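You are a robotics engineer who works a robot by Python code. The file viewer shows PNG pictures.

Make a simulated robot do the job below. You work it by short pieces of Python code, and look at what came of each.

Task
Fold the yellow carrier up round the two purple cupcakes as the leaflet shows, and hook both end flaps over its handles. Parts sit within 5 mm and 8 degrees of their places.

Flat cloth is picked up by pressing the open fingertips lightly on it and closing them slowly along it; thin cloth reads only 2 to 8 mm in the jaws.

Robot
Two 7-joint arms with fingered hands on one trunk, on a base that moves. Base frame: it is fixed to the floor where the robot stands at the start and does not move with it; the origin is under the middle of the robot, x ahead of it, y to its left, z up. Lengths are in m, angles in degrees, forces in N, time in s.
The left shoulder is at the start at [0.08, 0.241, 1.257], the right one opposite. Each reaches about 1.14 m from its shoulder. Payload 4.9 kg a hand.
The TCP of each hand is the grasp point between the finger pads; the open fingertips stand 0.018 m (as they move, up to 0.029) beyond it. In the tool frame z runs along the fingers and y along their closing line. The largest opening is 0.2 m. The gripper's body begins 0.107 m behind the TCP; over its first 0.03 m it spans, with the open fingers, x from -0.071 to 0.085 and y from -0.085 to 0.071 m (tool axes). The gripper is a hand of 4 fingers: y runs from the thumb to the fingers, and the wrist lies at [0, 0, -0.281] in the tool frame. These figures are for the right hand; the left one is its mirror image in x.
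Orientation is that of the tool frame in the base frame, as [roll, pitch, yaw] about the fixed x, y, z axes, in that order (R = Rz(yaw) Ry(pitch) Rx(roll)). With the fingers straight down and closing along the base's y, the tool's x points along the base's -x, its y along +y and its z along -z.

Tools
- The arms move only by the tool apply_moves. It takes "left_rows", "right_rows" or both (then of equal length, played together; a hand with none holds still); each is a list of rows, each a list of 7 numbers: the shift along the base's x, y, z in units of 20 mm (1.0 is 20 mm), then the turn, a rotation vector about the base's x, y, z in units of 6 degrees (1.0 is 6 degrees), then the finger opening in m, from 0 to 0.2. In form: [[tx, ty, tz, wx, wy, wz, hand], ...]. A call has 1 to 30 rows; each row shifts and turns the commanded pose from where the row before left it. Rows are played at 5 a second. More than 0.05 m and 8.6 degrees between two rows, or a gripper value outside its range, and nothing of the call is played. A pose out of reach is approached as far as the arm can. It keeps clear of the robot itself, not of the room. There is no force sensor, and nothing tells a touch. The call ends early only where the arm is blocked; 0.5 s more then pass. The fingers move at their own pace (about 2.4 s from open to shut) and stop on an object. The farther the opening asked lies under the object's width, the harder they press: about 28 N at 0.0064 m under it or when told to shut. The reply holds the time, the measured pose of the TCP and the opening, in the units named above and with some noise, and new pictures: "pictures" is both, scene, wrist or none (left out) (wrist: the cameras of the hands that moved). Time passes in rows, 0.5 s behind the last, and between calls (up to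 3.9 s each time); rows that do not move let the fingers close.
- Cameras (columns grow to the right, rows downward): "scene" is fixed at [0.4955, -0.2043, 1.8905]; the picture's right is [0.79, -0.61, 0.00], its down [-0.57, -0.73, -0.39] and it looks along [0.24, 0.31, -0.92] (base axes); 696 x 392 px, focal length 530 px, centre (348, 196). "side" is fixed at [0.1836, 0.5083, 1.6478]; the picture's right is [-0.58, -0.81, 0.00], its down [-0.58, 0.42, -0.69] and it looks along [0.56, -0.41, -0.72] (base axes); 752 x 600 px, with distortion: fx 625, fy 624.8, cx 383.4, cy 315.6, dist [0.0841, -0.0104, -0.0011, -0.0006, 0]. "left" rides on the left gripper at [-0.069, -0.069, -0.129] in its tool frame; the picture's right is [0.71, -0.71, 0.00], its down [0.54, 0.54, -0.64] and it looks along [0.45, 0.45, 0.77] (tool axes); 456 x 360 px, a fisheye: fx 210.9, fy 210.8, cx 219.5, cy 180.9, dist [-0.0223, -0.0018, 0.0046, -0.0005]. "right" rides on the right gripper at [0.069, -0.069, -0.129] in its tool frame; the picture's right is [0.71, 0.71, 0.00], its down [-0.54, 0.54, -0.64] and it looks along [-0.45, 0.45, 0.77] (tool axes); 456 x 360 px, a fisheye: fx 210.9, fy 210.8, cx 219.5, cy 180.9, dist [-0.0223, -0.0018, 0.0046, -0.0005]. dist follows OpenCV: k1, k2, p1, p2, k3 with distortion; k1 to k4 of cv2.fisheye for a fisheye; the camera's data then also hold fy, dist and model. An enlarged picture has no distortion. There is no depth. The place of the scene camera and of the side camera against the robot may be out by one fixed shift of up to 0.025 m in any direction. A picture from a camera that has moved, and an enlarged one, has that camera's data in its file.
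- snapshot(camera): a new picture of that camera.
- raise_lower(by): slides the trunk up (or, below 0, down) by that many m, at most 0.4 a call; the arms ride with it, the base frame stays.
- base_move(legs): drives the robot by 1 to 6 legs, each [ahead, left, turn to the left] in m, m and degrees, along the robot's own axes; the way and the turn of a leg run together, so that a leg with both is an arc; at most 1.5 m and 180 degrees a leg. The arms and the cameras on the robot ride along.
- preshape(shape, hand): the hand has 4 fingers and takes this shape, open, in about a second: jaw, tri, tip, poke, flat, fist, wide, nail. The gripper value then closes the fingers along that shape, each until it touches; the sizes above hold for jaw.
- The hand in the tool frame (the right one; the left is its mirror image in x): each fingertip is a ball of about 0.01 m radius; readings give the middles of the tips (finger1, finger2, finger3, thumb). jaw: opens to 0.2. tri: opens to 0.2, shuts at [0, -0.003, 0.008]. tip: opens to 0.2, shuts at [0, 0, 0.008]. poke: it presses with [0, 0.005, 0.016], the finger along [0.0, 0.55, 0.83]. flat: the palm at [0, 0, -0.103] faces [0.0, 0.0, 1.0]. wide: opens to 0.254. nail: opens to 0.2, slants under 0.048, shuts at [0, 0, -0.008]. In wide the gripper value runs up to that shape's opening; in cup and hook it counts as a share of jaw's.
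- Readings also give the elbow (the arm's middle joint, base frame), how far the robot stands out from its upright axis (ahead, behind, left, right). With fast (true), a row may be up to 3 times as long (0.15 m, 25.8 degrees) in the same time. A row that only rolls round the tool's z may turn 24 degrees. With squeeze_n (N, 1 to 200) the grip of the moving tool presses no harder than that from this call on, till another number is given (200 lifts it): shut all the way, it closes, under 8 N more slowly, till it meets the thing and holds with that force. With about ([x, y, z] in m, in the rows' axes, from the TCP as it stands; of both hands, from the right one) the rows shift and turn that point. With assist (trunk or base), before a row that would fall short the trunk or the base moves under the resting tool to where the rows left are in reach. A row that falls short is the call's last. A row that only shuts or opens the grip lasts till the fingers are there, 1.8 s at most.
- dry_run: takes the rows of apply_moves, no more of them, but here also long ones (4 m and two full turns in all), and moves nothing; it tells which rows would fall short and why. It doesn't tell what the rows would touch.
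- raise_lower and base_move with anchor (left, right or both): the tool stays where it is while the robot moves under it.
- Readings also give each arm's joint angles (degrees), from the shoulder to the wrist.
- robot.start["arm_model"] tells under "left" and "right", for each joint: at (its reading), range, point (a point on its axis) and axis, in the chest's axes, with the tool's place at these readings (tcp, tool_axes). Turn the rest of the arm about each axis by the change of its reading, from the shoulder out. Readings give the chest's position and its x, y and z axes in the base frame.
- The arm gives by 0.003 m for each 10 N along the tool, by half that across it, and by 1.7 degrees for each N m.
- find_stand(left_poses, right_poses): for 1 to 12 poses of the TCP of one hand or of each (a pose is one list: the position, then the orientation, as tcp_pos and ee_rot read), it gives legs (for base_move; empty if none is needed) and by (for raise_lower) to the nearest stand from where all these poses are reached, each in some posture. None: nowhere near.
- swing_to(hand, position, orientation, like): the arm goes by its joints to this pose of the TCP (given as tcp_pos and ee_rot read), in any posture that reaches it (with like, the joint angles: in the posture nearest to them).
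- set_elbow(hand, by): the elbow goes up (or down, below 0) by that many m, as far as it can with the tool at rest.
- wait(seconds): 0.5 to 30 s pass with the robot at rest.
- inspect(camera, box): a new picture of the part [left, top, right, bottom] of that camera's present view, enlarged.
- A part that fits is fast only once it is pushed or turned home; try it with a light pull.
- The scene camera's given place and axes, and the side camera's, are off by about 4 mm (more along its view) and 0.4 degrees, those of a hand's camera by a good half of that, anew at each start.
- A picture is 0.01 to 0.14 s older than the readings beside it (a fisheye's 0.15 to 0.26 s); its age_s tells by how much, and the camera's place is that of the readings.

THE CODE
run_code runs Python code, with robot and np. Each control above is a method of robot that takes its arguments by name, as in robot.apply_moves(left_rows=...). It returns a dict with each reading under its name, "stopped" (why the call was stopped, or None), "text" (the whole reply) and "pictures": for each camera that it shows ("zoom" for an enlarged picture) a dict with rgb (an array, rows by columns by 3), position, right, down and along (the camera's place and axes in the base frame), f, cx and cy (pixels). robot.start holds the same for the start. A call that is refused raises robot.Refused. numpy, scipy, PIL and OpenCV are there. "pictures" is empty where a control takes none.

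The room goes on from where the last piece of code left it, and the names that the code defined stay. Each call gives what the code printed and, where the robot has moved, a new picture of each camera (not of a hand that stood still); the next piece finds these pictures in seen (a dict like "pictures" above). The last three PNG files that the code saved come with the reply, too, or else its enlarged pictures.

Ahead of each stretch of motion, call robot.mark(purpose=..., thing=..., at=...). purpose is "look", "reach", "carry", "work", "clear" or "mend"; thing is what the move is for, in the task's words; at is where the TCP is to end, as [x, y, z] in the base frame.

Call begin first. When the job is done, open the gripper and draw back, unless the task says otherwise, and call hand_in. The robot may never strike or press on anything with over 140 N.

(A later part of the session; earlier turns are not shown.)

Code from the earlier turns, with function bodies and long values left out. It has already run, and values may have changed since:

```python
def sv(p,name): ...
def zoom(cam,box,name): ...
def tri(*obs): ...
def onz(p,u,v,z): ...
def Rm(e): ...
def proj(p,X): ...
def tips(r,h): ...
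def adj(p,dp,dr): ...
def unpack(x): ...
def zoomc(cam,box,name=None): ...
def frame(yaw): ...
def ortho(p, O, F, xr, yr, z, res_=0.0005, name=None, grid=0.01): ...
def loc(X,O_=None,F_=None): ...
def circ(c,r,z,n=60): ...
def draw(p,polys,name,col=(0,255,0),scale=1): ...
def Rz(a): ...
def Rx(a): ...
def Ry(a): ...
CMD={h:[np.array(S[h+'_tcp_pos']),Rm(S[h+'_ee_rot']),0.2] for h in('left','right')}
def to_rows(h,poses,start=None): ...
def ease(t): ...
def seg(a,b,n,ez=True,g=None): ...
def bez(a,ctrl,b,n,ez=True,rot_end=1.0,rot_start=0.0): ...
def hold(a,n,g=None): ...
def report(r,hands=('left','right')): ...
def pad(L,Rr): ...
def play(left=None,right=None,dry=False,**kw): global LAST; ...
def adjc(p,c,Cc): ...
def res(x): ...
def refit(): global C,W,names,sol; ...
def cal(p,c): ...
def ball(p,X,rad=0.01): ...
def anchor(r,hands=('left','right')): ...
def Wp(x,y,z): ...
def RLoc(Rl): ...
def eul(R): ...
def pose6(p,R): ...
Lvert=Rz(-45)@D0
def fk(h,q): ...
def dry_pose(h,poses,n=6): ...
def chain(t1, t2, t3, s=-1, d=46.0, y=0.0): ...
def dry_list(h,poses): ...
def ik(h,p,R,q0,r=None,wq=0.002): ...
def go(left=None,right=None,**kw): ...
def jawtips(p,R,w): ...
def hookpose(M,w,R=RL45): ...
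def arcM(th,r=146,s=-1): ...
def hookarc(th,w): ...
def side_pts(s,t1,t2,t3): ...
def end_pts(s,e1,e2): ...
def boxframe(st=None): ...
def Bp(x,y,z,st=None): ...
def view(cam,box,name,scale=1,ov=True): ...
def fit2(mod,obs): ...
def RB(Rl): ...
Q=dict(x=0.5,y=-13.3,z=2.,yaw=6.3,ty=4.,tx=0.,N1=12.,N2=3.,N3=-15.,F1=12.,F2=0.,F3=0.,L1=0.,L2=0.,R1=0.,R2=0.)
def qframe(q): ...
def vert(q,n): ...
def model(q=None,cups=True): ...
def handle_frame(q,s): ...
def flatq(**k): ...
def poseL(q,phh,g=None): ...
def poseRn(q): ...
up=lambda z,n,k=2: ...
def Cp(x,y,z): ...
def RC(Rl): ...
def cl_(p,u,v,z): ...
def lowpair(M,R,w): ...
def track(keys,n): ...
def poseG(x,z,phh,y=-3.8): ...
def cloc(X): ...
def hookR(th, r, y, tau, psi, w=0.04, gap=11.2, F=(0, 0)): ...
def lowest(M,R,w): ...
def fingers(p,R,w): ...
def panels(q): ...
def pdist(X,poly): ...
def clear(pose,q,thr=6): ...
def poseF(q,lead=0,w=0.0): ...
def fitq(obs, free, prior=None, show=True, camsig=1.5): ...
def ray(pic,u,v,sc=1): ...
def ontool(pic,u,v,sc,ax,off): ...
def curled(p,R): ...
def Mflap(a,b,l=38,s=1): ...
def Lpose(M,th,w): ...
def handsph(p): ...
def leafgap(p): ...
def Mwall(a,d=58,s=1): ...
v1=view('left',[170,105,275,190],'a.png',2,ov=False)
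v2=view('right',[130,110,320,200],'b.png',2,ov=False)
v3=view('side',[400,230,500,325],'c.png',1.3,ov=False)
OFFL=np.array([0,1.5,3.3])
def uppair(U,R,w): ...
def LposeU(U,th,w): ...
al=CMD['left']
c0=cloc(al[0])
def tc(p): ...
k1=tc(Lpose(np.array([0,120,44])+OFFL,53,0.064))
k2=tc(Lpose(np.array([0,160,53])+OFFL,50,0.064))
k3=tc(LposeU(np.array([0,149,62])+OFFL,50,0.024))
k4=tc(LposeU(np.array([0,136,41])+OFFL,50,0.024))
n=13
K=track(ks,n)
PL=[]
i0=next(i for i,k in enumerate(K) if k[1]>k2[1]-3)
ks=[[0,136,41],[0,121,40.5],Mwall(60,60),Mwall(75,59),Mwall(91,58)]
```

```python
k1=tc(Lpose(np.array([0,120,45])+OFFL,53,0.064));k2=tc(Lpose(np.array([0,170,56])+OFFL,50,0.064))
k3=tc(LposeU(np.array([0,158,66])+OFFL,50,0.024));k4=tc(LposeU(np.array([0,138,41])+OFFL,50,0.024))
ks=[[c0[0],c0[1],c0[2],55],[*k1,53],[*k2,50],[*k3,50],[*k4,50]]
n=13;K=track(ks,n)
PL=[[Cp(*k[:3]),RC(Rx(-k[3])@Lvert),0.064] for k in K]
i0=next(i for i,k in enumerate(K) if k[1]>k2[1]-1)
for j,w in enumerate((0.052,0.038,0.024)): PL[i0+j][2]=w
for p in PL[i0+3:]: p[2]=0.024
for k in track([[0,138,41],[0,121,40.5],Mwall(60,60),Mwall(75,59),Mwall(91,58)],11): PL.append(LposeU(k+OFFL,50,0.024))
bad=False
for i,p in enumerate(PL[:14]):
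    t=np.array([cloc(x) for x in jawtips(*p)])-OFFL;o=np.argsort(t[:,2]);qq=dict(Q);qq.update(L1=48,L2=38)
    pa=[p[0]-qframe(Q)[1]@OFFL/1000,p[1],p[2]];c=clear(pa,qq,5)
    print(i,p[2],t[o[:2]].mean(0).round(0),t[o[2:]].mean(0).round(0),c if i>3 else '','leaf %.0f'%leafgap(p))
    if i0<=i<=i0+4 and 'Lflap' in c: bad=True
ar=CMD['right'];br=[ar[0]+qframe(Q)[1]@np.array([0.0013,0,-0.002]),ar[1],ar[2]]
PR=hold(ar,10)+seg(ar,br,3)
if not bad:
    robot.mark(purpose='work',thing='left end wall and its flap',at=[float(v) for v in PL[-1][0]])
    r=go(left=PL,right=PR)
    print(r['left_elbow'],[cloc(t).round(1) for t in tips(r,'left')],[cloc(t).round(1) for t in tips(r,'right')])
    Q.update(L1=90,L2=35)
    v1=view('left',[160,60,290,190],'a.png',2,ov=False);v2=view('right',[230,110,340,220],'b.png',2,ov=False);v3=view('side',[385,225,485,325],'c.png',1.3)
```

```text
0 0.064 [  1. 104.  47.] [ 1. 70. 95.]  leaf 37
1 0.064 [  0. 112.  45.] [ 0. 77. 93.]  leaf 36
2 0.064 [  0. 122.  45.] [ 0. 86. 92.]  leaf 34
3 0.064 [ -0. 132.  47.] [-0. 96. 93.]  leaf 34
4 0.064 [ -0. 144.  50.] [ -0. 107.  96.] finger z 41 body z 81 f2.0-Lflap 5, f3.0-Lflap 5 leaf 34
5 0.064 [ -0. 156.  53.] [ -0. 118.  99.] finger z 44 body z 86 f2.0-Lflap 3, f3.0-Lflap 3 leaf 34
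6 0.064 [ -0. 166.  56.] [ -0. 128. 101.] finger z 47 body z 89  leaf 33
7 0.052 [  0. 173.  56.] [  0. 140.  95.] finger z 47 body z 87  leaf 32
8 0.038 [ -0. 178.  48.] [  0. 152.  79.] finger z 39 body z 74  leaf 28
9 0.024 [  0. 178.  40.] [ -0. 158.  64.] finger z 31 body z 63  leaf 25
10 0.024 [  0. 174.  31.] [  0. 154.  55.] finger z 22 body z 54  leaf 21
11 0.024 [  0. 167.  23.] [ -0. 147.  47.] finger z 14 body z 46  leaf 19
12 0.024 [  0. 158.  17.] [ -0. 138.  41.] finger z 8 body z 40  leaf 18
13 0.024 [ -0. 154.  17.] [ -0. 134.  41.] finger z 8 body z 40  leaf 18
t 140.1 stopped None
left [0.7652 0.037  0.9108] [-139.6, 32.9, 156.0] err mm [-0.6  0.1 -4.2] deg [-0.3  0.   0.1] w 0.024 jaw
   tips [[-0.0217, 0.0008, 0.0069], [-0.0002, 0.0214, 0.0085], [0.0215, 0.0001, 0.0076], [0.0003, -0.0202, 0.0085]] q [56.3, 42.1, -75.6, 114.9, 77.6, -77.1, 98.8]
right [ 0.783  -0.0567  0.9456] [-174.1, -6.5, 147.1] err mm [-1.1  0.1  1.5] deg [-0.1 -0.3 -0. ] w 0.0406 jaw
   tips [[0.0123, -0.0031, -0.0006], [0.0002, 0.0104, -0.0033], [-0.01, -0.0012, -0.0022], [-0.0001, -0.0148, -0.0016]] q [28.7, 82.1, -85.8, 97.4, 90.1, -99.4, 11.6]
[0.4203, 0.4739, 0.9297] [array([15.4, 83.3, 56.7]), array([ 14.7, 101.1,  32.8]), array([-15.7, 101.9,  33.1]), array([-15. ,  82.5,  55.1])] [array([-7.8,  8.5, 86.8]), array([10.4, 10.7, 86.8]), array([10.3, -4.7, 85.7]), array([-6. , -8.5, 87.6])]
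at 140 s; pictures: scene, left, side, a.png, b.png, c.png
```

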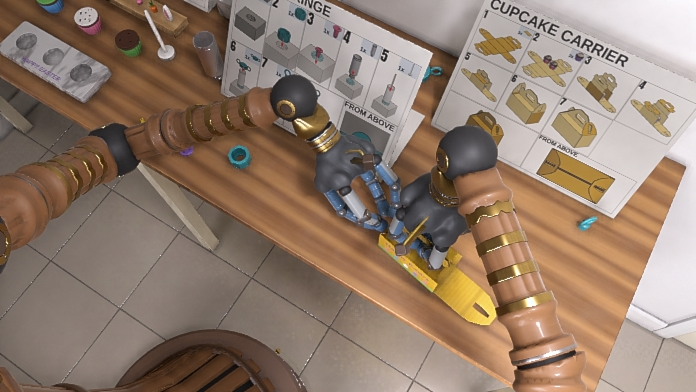

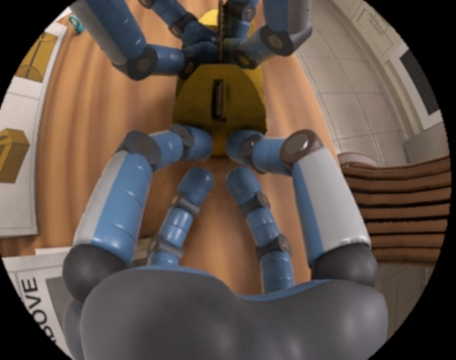

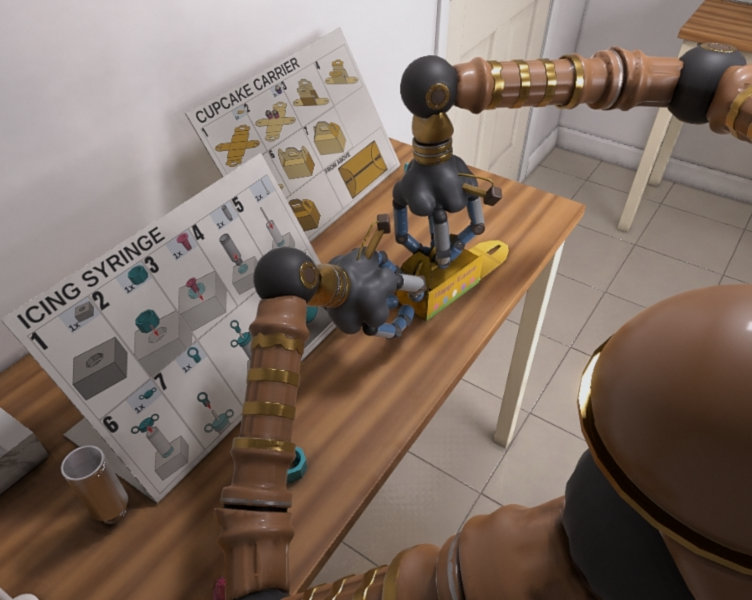

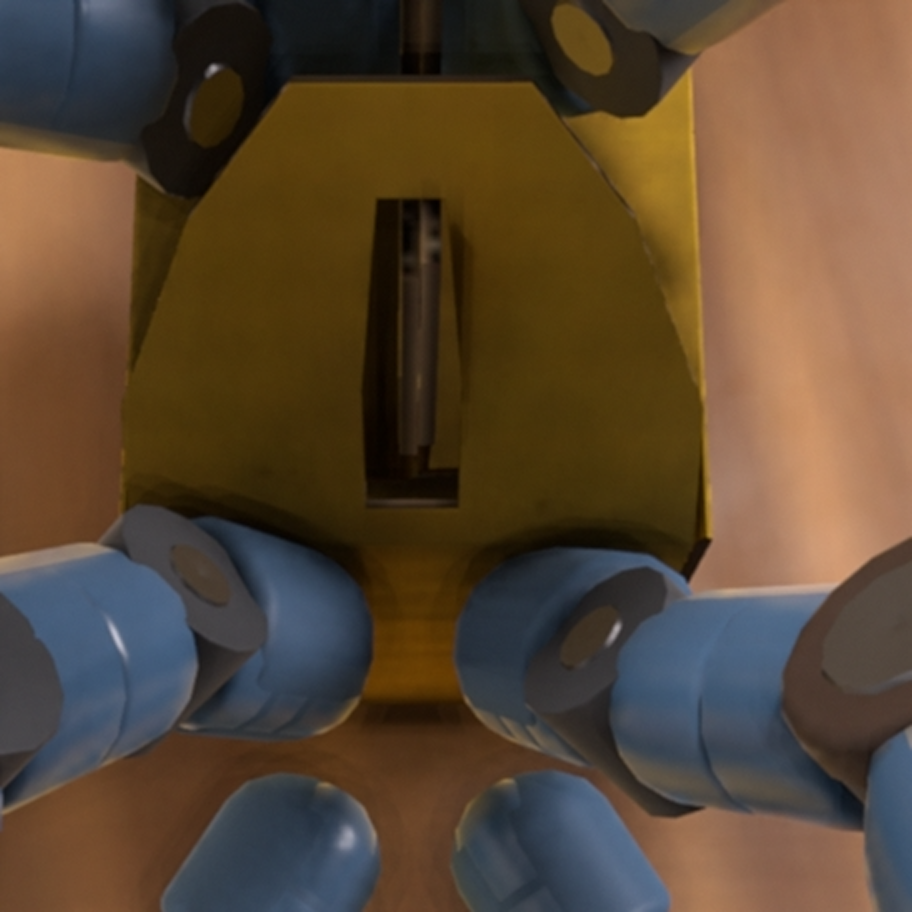

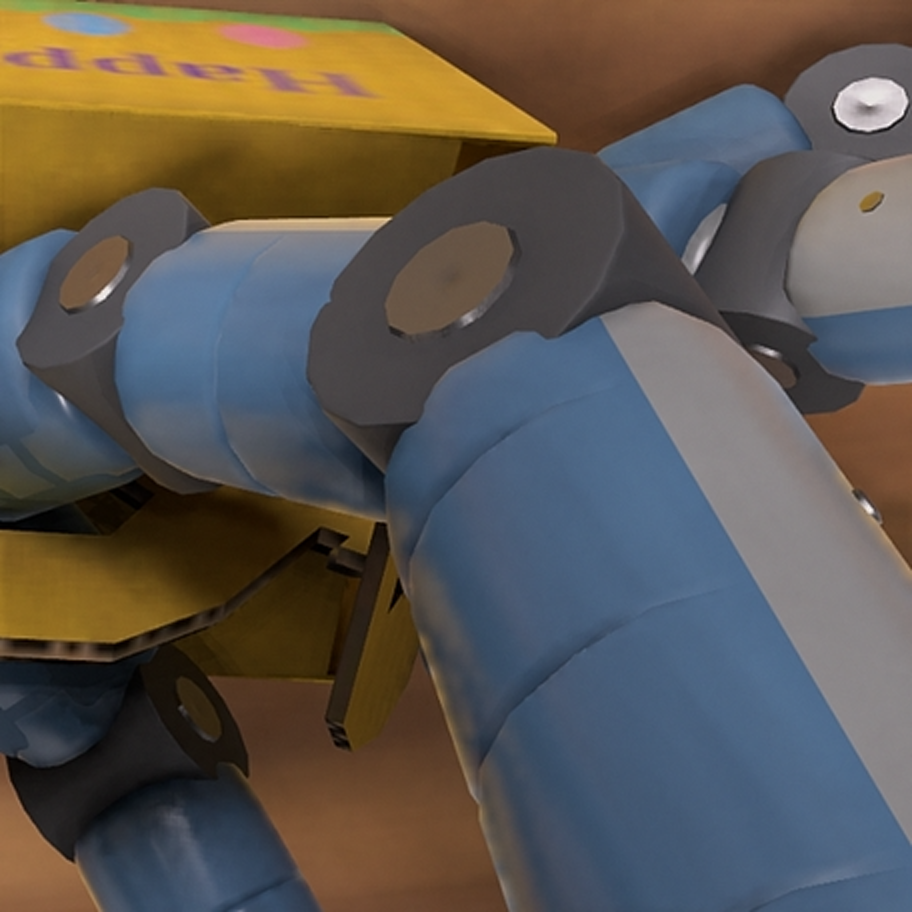

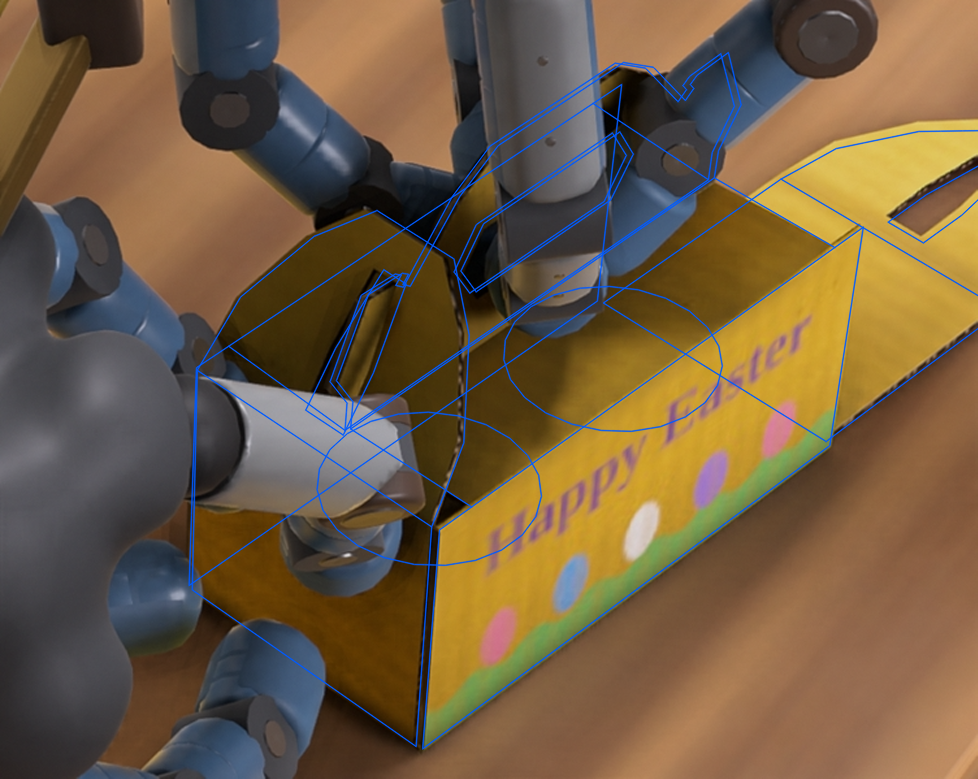

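```python
sh=fitq([(v1,2,{'LT+':(285,79),'LT-':(533,79),'LO+':(377,197),'LO-':(440,198),'Lo+':(367,503),'Lo-':(459,503),'Ls+':(123,402),'Ls-':(700,393),'NB+':(709,540),'NE+':(431,262),'FE+':(410,274),'Ne+':(424,446),'Fe+':(407,455)}),
(v2,2,{'NA+':(386,22),'NB+':(556,141),'Nb+':(460,141),'Nn+':(319,531),'NT+':(108,648),'Fb+':(331,677),'LT+':(331,722),'LT-':(383,524),'Nr+':(338,551)}),
(v3,1.3,{'NA+':(423,747),'NB+':(438,527),'NB-':(860,226),'NA-':(830,443),'LB-':(433,526),'NC-':(714,180),'LT+':(368,211),'LT-':(449,259),'LO+':(372,269)})],['x','y','yaw','N1','N2','N3','F1','F2','F3','L1','L2'])
for s,k in((-1,'N'),(1,'F')):
    print(k,[np.round(v,1) for v in chain(Q[k+'1'],Q[k+'2'],Q[k+'3'],s)])
print({n:cloc(vert(Q,n)).round(1) for n in('NE+','FE+','Nr+','Fr+','Nn+','LT+','LO+','LB+')})
print([cloc(t).round(1) for t in tips(r,'left')])
v2=view('right',[255,160,295,205],'b.png',2);v3=view('side',[412,242,442,272],'c.png',1.3,ov=False)
```

```text
{'x': -23.7, 'y': -39.7, 'z': 0, 'yaw': 0.4, 'ty': 0, 'tx': 0, 'N1': 90.2, 'N2': 93.5, 'N3': 95.8, 'F1': 90.5, 'F2': 95.3, 'F3': 95.2, 'L1': 89.7, 'L2': 31.1, 'R1': 0, 'R2': 0.0}
  shift [-0.3  0.7  1.2] res {'LT+': [0.5, -0.2], 'LT-': [-0.3, -0.2], 'LO+': [0.1, -0.5], 'LO-': [0.4, -0.6], 'Lo+': [-0.2, 0.2], 'Lo-': [-0.1, 0.2], 'Ls+': [-0.6, 0.0], 'Ls-': [0.6, 1.1], 'NB+': [-0.7, 0.1], 'NE+': [0.1, 0.6], 'FE+': [-0.1, 0.3], 'Ne+': [0.0, 0.0], 'Fe+': [0.1, -0.4]}
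  shift [ 0.6 -0.4 -1.4] res {'NA+': [-1.2, 0.5], 'NB+': [-0.7, -0.1], 'Nb+': [-0.0, -0.7], 'Nn+': [0.2, 0.2], 'NT+': [0.6, -0.1], 'Fb+': [-0.9, -0.1], 'LT+': [0.2, -0.3], 'LT-': [0.1, -0.1], 'Nr+': [2.8, 0.8]}
  shift [-0.3 -0.3  0.1] res {'NA+': [0.3, 0.2], 'NB+': [0.3, 0.1], 'NB-': [0.3, -0.4], 'NA-': [-0.1, 0.2], 'LB-': [-0.1, 0.1], 'NC-': [-0.5, 0.3], 'LT+': [-0.2, -0.3], 'LT-': [-0.9, -0.2], 'LO+': [0.9, 0.0]}
N [array([-36. ,   0. ,  -0.8]), array([-35.7,   0. ,  65.7]), array([-0.8,  0. , 63.4]), array([ -2.4,   0. , 109.4]), np.float64(88.0)]
F [array([36. ,  0. , -0.8]), array([35.4,  0. , 65.7]), array([ 0.5,  0. , 62.1]), array([  0. ,   0. , 108.1]), np.float64(90.7)]
{'NE+': array([ -2.1,  58. , 100.9]), 'FE+': array([ 0.1, 58. , 99.6]), 'Nr+': array([ -2.1,  47.5, 100.4]), 'Fr+': array([ 0.1, 47.5, 99.1]), 'Nn+': array([-1.9, 44.5, 94.9]), 'LT+': array([ 11. ,  44.7, 109.5]), 'LO+': array([  3.2,  49.8, 100.9]), 'LB+': array([34.5, 70.8, 65.7])}
[array([16. , 84. , 56.7]), array([ 15.3, 101.8,  32.8]), array([-15.1, 102.7,  33.1]), array([-14.4,  83.2,  55.1])]
at 140 s; pictures: b.png, c.png
```

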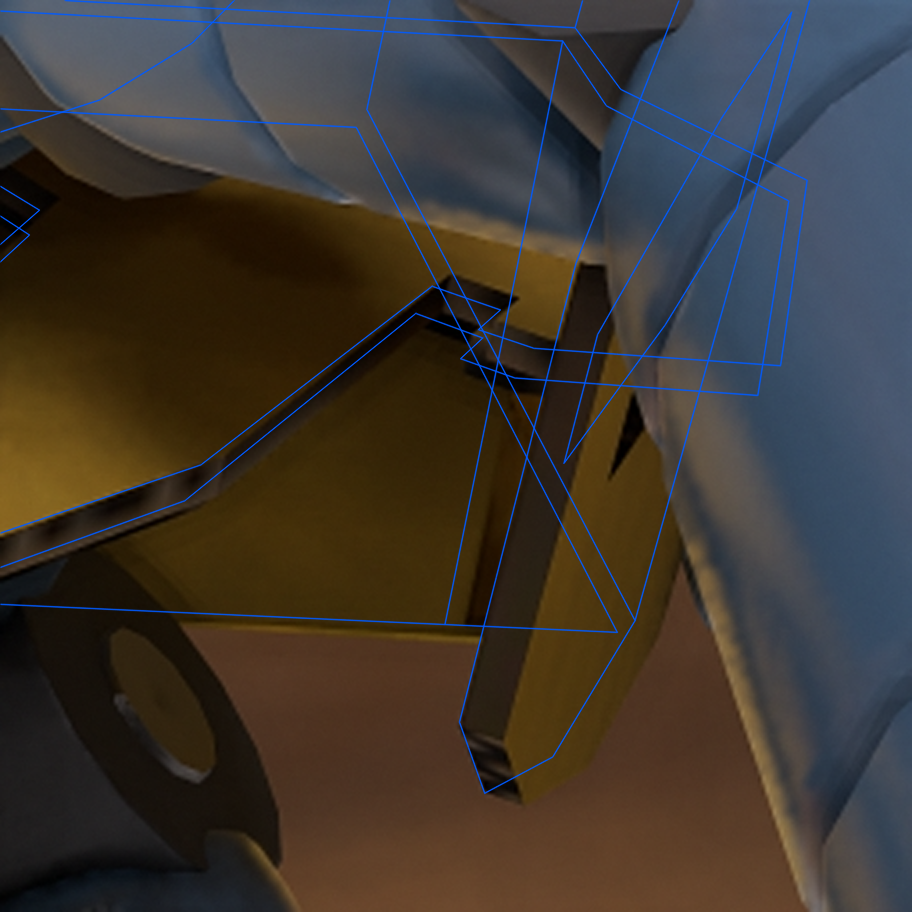

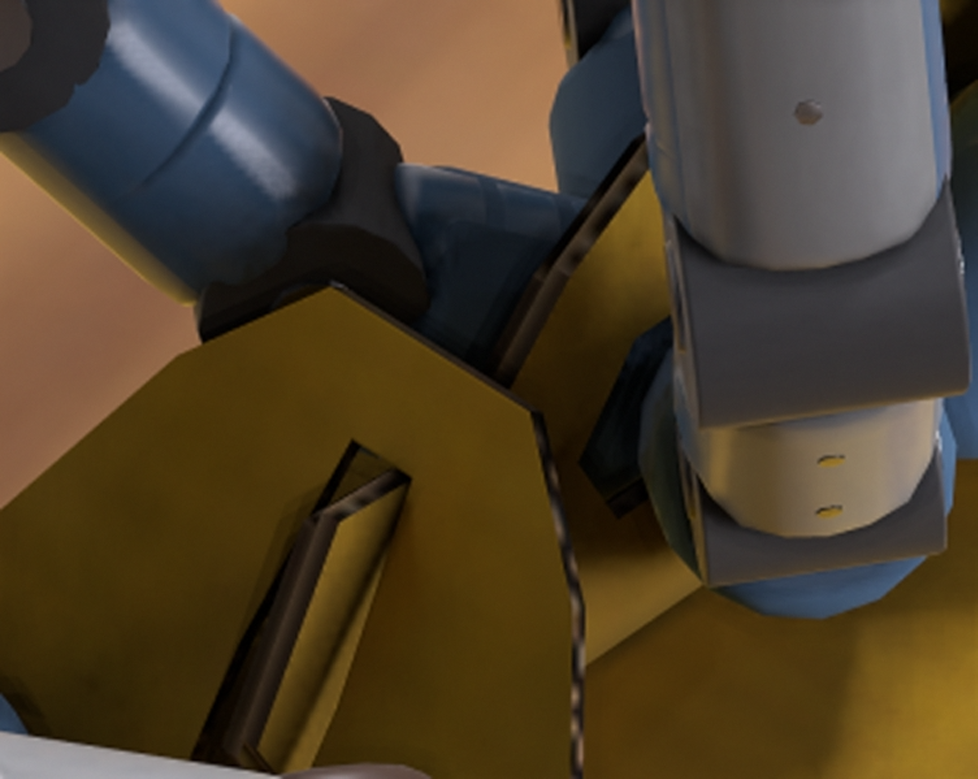

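```python
Q0=dict(Q)
OFFL=np.array([0,0.3,3.8])
al=CMD['left'];t=np.array([cloc(x) for x in jawtips(*al)]);U0=t[np.argsort(t[:,2])[2:]].mean(0)-OFFL;print(U0)
ks=[[*U0,50],[0,82,66,50],[*Mflap(89.5,31,4),50],[*Mflap(89.5,31,18),50.5],[*Mflap(90,33,28),51],[*Mflap(90,39.5,30),51]]
K=track(ks,12)
PL=[LposeU(k[:3]+OFFL,k[3],0.024) for k in K]
ar=CMD['right'];br=[ar[0]+qframe(Q)[1]@np.array([0.0006,0,-0.002]),ar[1],ar[2]]
PR=seg(ar,br,3)
for p in PL:
    pa=[p[0]-qframe(Q)[1]@OFFL/1000,p[1],p[2]]
    t=np.array([cloc(x) for x in jawtips(*pa)]);o=np.argsort(t[:,2])
    cam=pa[0]+pa[1]@np.array([-0.069,-0.069,-0.129])
    print(t[o[2:]].mean(0).round(1),t[o[:2]].mean(0).round(1),'gap %.0f'%(np.linalg.norm(np.concatenate(fingers(*pa))[:,None]-curled(br[0],br[1])[None],axis=2).min()*1000-22),cloc(cam).round(0))
```

```text
[ 0.5912 82.164  56.8797]
[ 0.4 82.2 59.4] [  0.4 102.2  35.5] gap 33 [  0. 134. 210.]
[ 0.1 82.1 62.4] [  0.1 102.1  38.6] gap 32 [  0. 134. 213.]
[ 0. 82. 66.] [  0.  102.   42.1] gap 31 [  0. 134. 217.]
[-0.  80.9 69.9] [  0.  100.9  46. ] gap 29 [ -0. 133. 221.]
[ 0.  78.7 74. ] [ 0.  98.7 50.2] gap 25 [ -0. 131. 225.]
[ 0.  76.5 78.3] [ 0.  96.5 54.4] gap 22 [  0. 129. 229.]
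[ 0.  74.  82.5] [-0.  93.9 58.6] gap 20 [ -0. 127. 233.]
[ 0.  71.3 86.6] [ 0.  91.1 62.6] gap 17 [  0. 125. 237.]
[ 0.  68.3 91.3] [ 0.  88.  67.2] gap 14 [  0. 123. 241.]
[ 0.  65.2 94.7] [ 0.  84.8 70.5] gap 11 [  0. 120. 245.]
[-0.  62.3 95.5] [-0.  81.9 71.3] gap 8 [ -0. 117. 245.]
[-0.  59.8 95.7] [-0.  79.3 71.5] gap 6 [ -0. 115. 246.]
at 140 s; pictures: none, as the robot has not moved
```

```python
robot.mark(purpose='work',thing='left end flap, hooked over the handles',at=[float(v) for v in PL[-1][0]])
r=go(left=PL+hold(PL[-1],1),right=PR)
print([cloc(t).round(1) for t in tips(r,'left')],[cloc(t).round(1) for t in tips(r,'right')])
Q.update(L1=90,L2=39)
v1=view('left',[180,105,260,185],'a.png',2,ov=False);v2=view('right',[245,150,305,215],'b.png',2,ov=False);v3=view('side',[385,225,485,325],'c.png',1.3)
```

```text
t 142.9 stopped None
left [0.7694 0.0142 0.951 ] [-138.9, 33.2, 156.2] err mm [ 0.9 -0.4 -2.5] deg [ 0.1  0.1 -0.2] w 0.0248 jaw
   tips [[-0.0217, 0.0008, 0.0069], [-0.0002, 0.0214, 0.0085], [0.0215, 0.0001, 0.0076], [-0.0004, -0.0212, 0.0081]] q [51.8, 45.1, -72.5, 115.9, 78.6, -76.6, 103.8]
right [ 0.784  -0.0558  0.943 ] [-174.1, -6.5, 146.9] err mm [-0.7  0.9  0.9] deg [-0.1 -0.3 -0.2] w 0.0406 jaw
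   tips [[0.0123, -0.0031, -0.0006], [0.0002, 0.0104, -0.0033], [-0.011, -0.0009, -0.0019], [-0.0001, -0.0148, -0.0016]] q [28.7, 81.9, -86.0, 97.2, 89.8, -99.3, 11.5]
[array([16.7, 60.8, 97. ]), array([16.1, 78.4, 72.9]), array([-14.3,  79.4,  73.3]), array([-13.9,  59.7,  96.7])] [array([-6.3, 10. , 84.2]), array([11.9, 12.1, 84.2]), array([12.6, -3.8, 82.7]), array([-4.6, -7. , 85. ])]
at 143 s; pictures: scene, left, side, a.png, b.png, c.png
```

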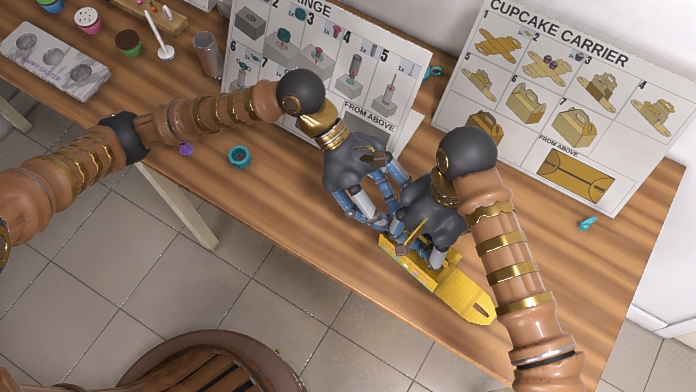

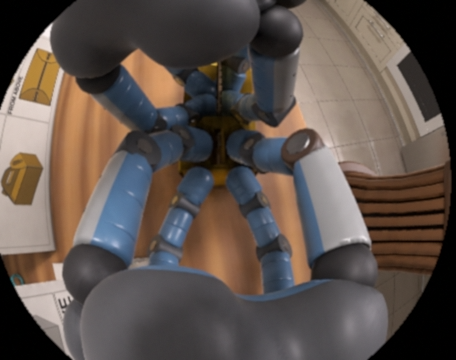

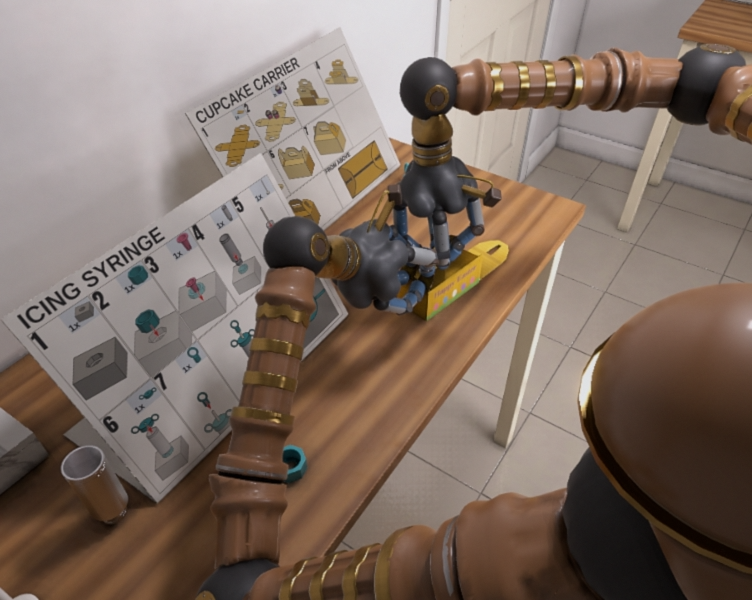

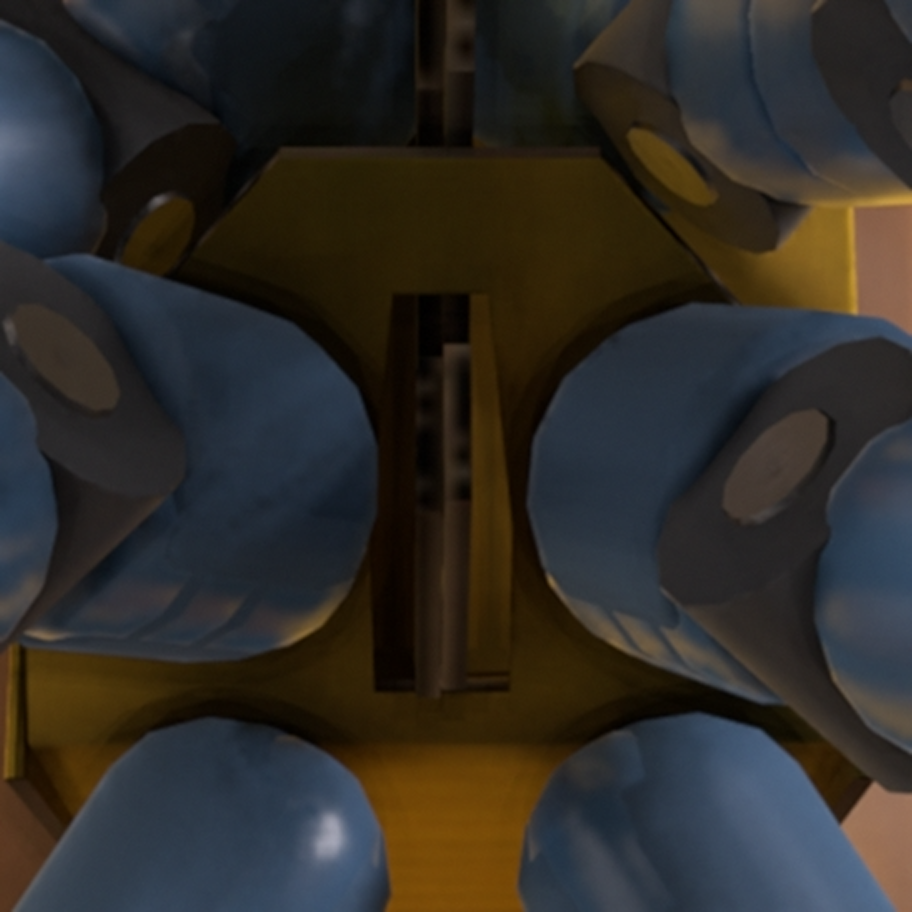

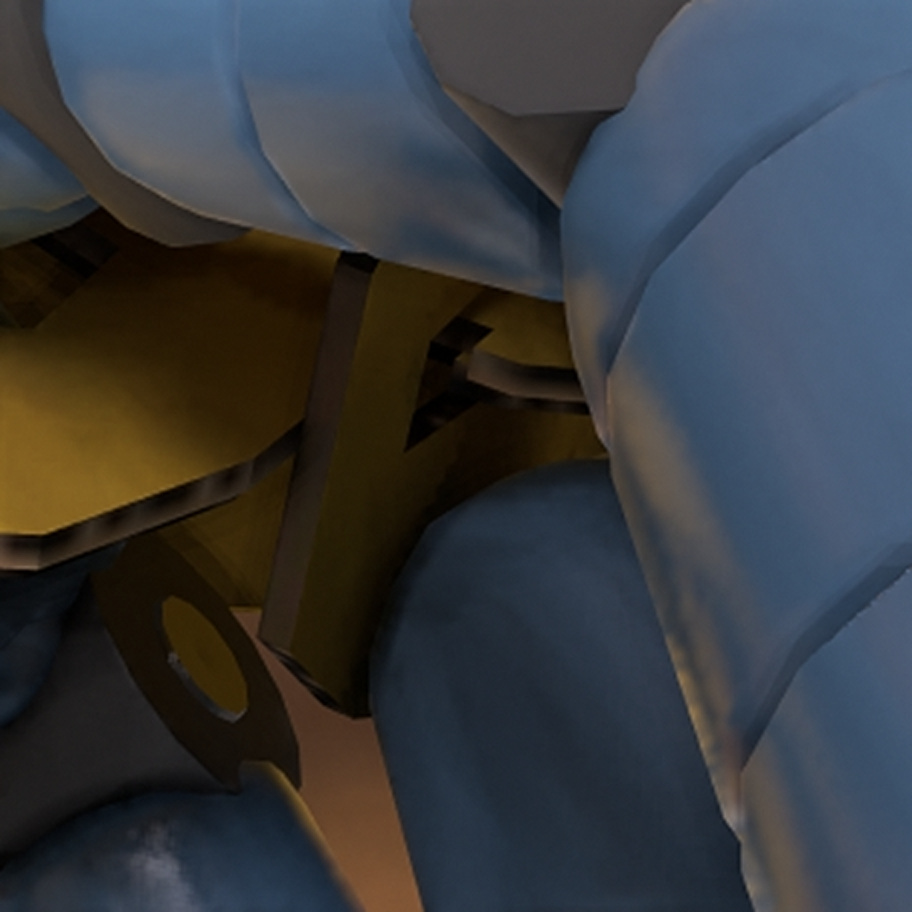

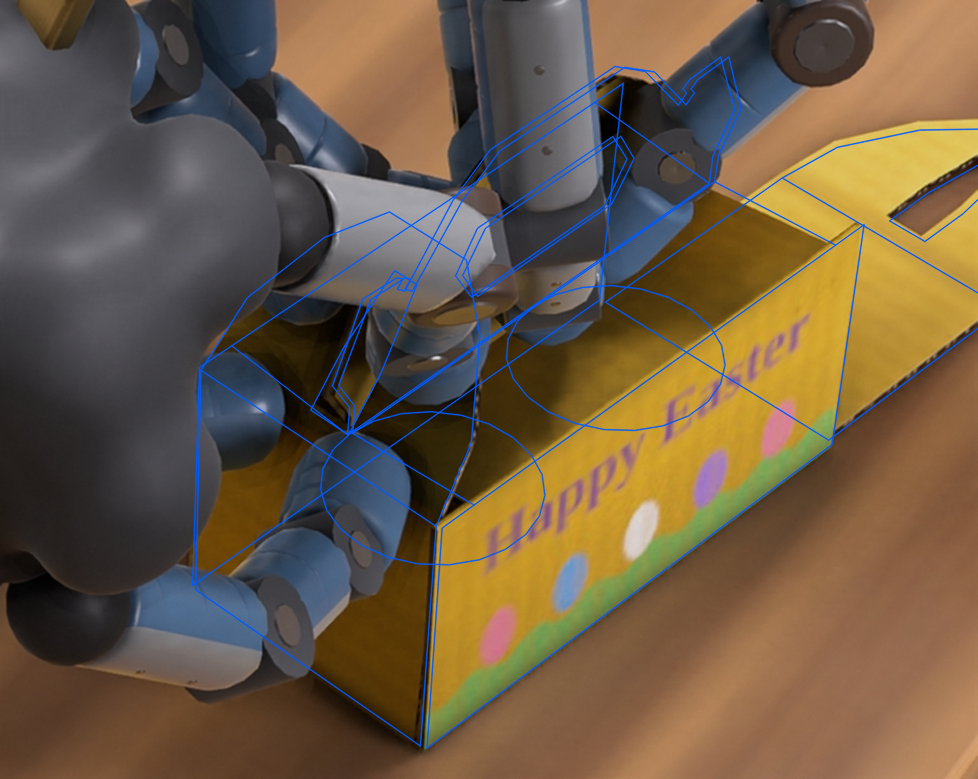

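```python
fQ=qframe(Q)[1]
ar=CMD['right'];br=[ar[0]+fQ@np.array([0,0,0.0065]),ar[1],ar[2]]
PR=seg(ar,br,3)
al=CMD['left'];nrm=fQ@np.array([0,0.777,0.629])
b1=[al[0]+0.001*nrm,al[1],al[2]]
LN=Rz(-90)@Lvert
waitL=[Cp(0,175,185),RC(LN),0.045]
PL=seg(al,b1,3)+hold(b1,1)
P2=bez(b1,[b1[0]+0.05*nrm,Cp(0,165,160)],waitL,16,rot_start=0.15)
for i,p in enumerate(P2): p[2]=0.024 if i<8 else 0.045
PL+=P2
Hb=curled(br[0],br[1]);SB=handsph(br)[-7:]+[(br[0]+br[1]@np.array([0.069,-0.069,-0.129]),0.022)]
for p in PL[3:]:
    S=handsph(p)+[(p[0]+p[1]@np.array([-0.069,-0.069,-0.129]),0.022)]
    g=min(np.linalg.norm(x-y)-a-b for x,a in S for y,b in SB+[(h,0.011) for h in Hb])
    print(cloc(p[0]).round(0),'hands %.0f'%(g*1000),'leaf %.0f'%leafgap(p),clear(p,Q,3))
print(play(left=PL,right=PR,dry=True)['text'][:700])
```

```text
[-0. 77. 93.] hands 7 leaf 58 finger z 67 body z 96 f3.0-Nhand 3
[-0. 81. 97.] hands 9 leaf 59 finger z 70 body z 100 
[  0.  87. 101.] hands 13 leaf 60 finger z 75 body z 104 
[ -0.  94. 106.] hands 18 leaf 60 finger z 80 body z 112 
[ -0. 101. 113.] hands 25 leaf 60 finger z 86 body z 124 
[ -0. 110. 119.] hands 32 leaf 61 finger z 92 body z 137 
[ -0. 119. 127.] hands 33 leaf 62 finger z 99 body z 152 
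[  0. 128. 134.] hands 35 leaf 65 finger z 107 body z 169 
[ -0. 137. 141.] hands 40 leaf 69 finger z 115 body z 187 
[ -0. 145. 149.] hands 36 leaf 70 finger z 118 body z 204 
[ -0. 153. 156.] hands 37 leaf 77 finger z 127 body z 222 
[ -0. 159. 163.] hands 40 leaf 85 finger z 136 body z 238 
[ -0. 164. 169.] hands 45 leaf 93 finger z 144 body z 254 
[  0. 169. 174.] hands 50 leaf 102 finger z 152 body z 267 
[  0. 172. 178.] hands 55 leaf 103 finger z 158 body z 278 
[  0. 174. 182.] hands 58 leaf 103 finger z 164 body z 287 
[  0. 175. 185.] hands 56 leaf 104 finger z 168 body z 294 
left_rows 20 max step 0.0117 m 9.2 deg
right_rows 20 max step 0.0031 m 0.0 deg
every row is in reach
left fingertips at the last pose, as now bent (base frame): [[0.741, 0.094, 1.035], [0.771, 0.099, 1.035], [0.767, 0.128, 1.035], [0.737, 0.124, 1.035]]
right fingertips at the last pose, as now bent (base frame): [[0.773, -0.052, 0.952], [0.791, -0.048, 0.951], [0.793, -0.063, 0.95], [0.776, -0.069, 0.952]]
every row is in reach
left fingertips at the last pose, as now bent (base frame): [[0.741, 0.094, 1.035], [0.771, 0.099, 1.035], [0.767, 0.128, 1.035], [0.737, 0.124, 1.035]]
right fingertips at the last pose, as now bent (base frame): [[0.773, -0.052, 0.952], [0.791, -0.048, 0.951], [0.793, -0.063, 0.95], [0.776, -0.069, 0.952]]
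at 143 s; pictures: scene, side
```

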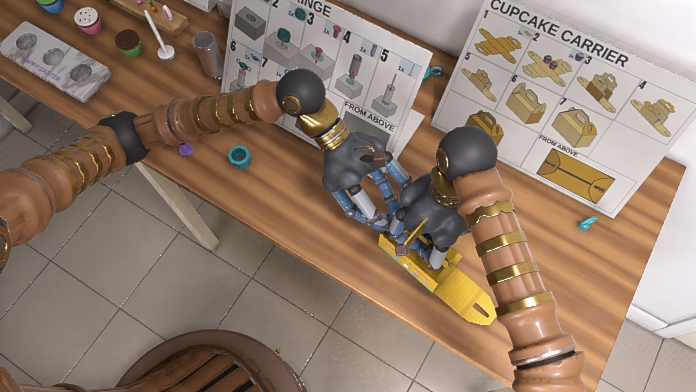

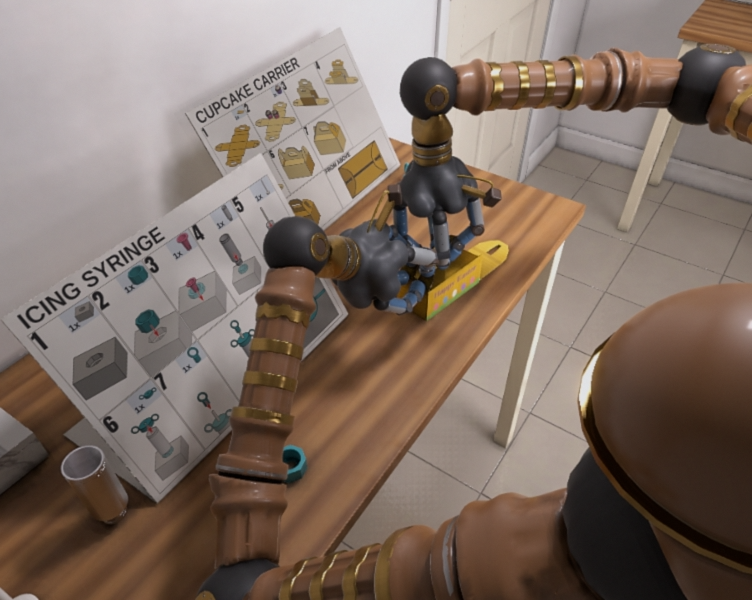

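```python
P2=bez(b1,[b1[0]+0.05*nrm,Cp(0,165,160)],waitL,18,rot_start=0.2)
for i,p in enumerate(P2): p[2]=0.024 if i<9 else 0.045
PL=seg(al,b1,3)+hold(b1,1)+P2[:4]
robot.mark(purpose='clear',thing='left end flap',at=[float(v) for v in PL[-1][0]])
r=go(left=PL,right=PR)
Q.update(N2=89,N3=91,F2=91,F3=91)
v1=view('left',[170,80,270,180],'a.png',2,ov=False);v2=view('right',[245,150,305,215],'b.png',2,ov=False);v3=view('side',[385,225,485,325],'c.png',1.3)
```

```text
t 145.0 stopped None
left [0.7662 0.0341 0.9679] [-139.9, 33.5, 154.5] err mm [ 0.9 -2.  -3. ] deg [ 0.  -0.  -0.1] w 0.0229 jaw
   tips [[-0.0217, 0.0008, 0.0069], [-0.0002, 0.0214, 0.0085], [0.0218, 0.0, 0.0099], [-0.0004, -0.0212, 0.0081]] q [52.9, 46.5, -70.8, 116.7, 81.3, -78.8, 102.7]
right [ 0.7833 -0.0567  0.9488] [-174.2, -6.6, 147.0] err mm [-1.4 -0.   0.2] deg [-0.  -0.2 -0.1] w 0.0401 jaw
   tips [[0.0109, -0.0033, -0.0008], [0.0, 0.0099, -0.0032], [-0.0103, -0.0011, -0.0034], [-0.0001, -0.0148, -0.0016]] q [28.8, 82.1, -85.5, 97.4, 90.1, -99.6, 11.6]
at 145 s; pictures: scene, right, left, side, a.png, b.png, c.png
```

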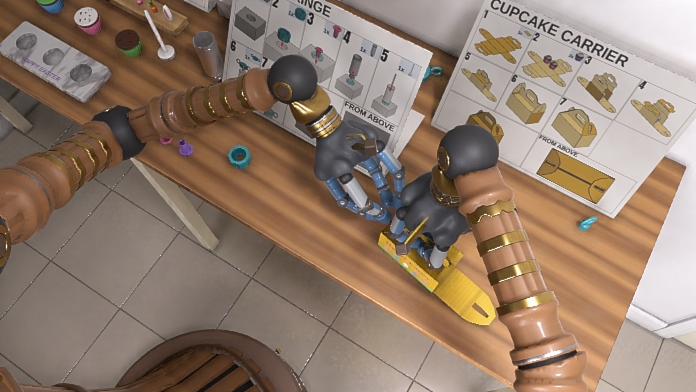

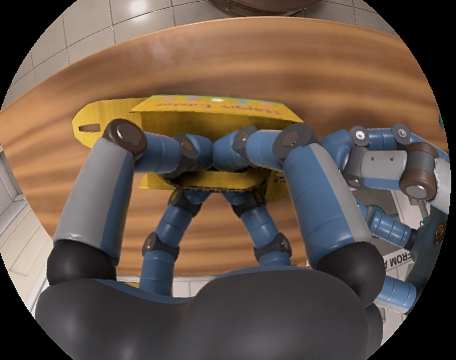

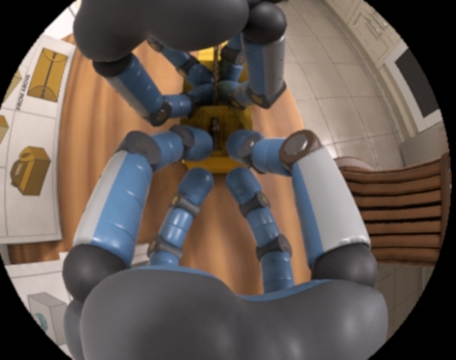

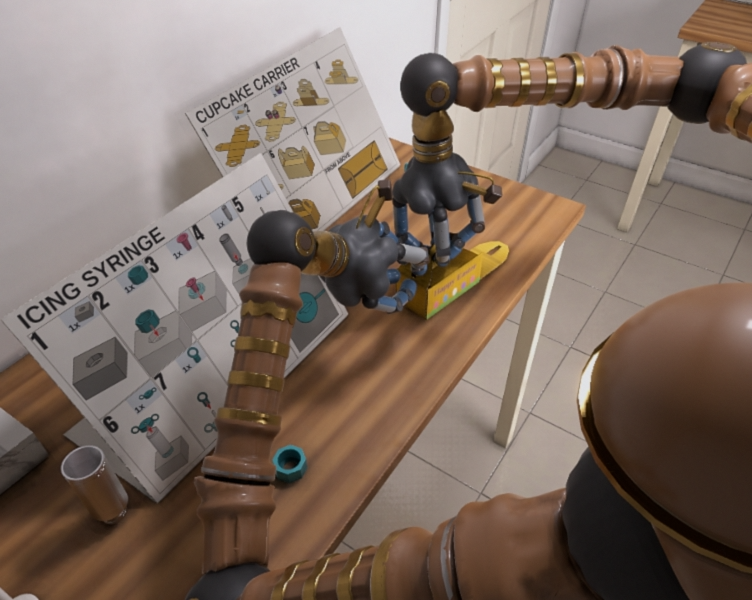

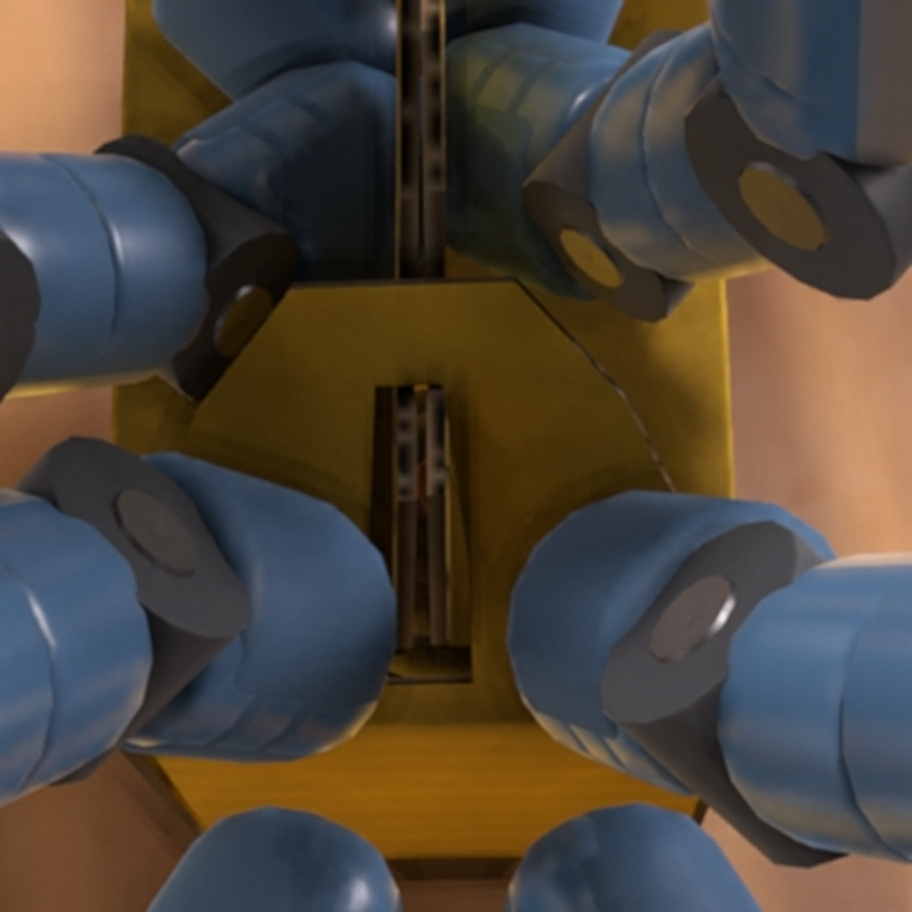

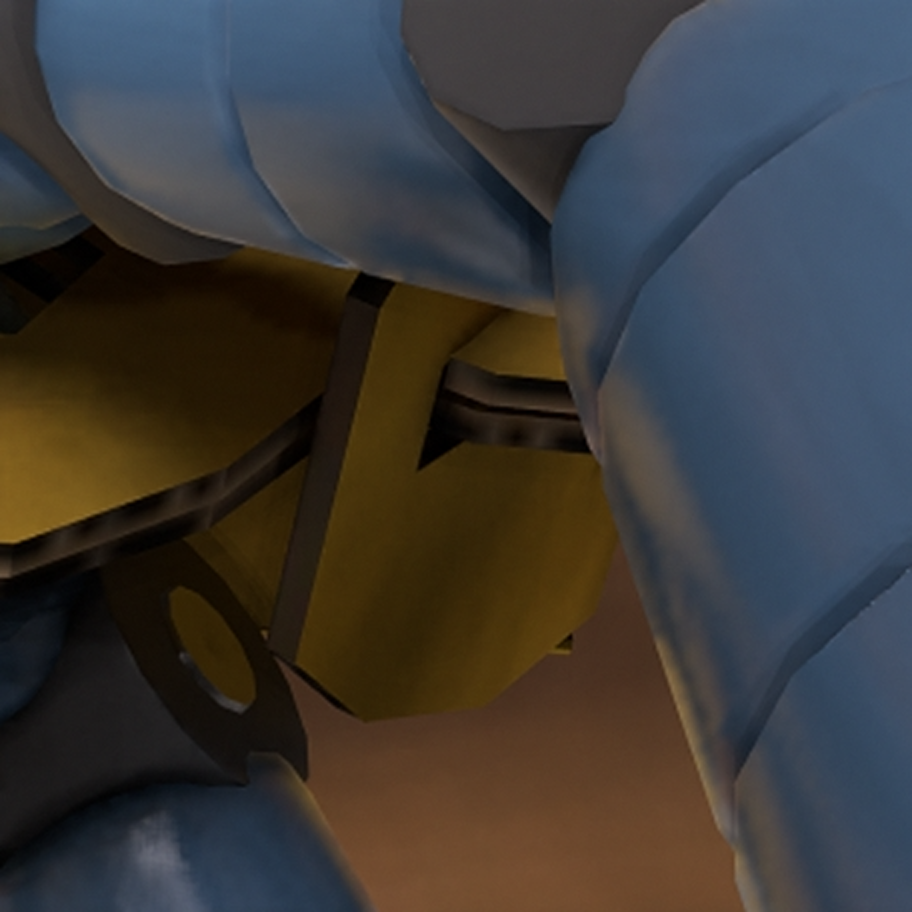

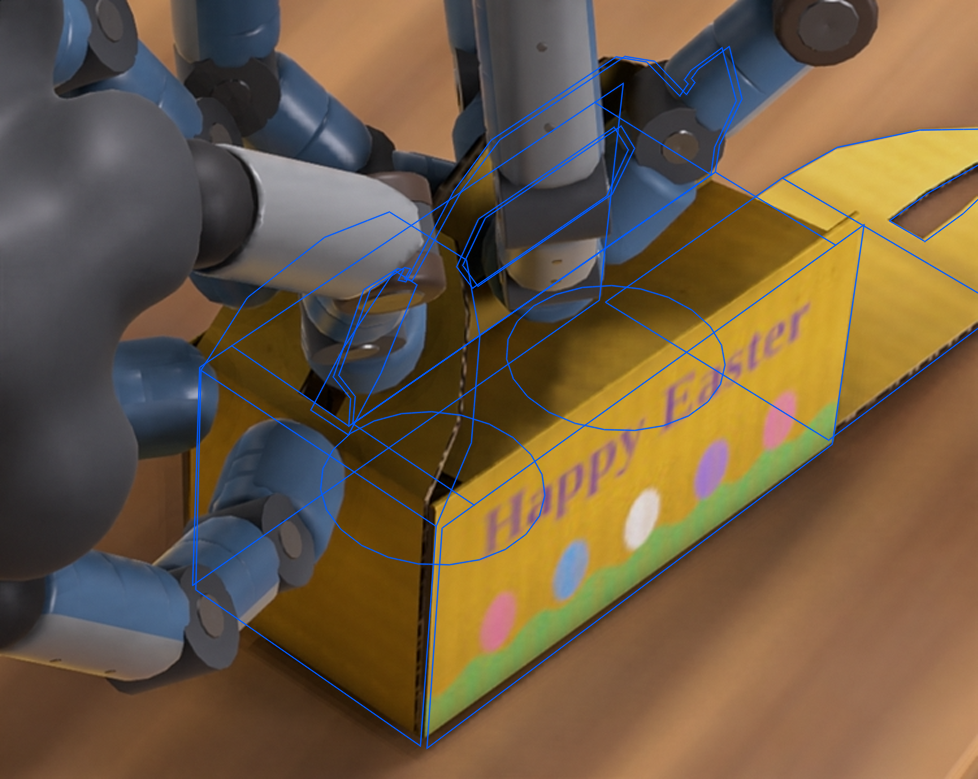

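```python
v4=view('right',[110,70,350,250],'b.png',2)
v1=view('left',[150,40,290,190],'a.png',2)
```

```text
at 145 s; pictures: b.png, a.png
```

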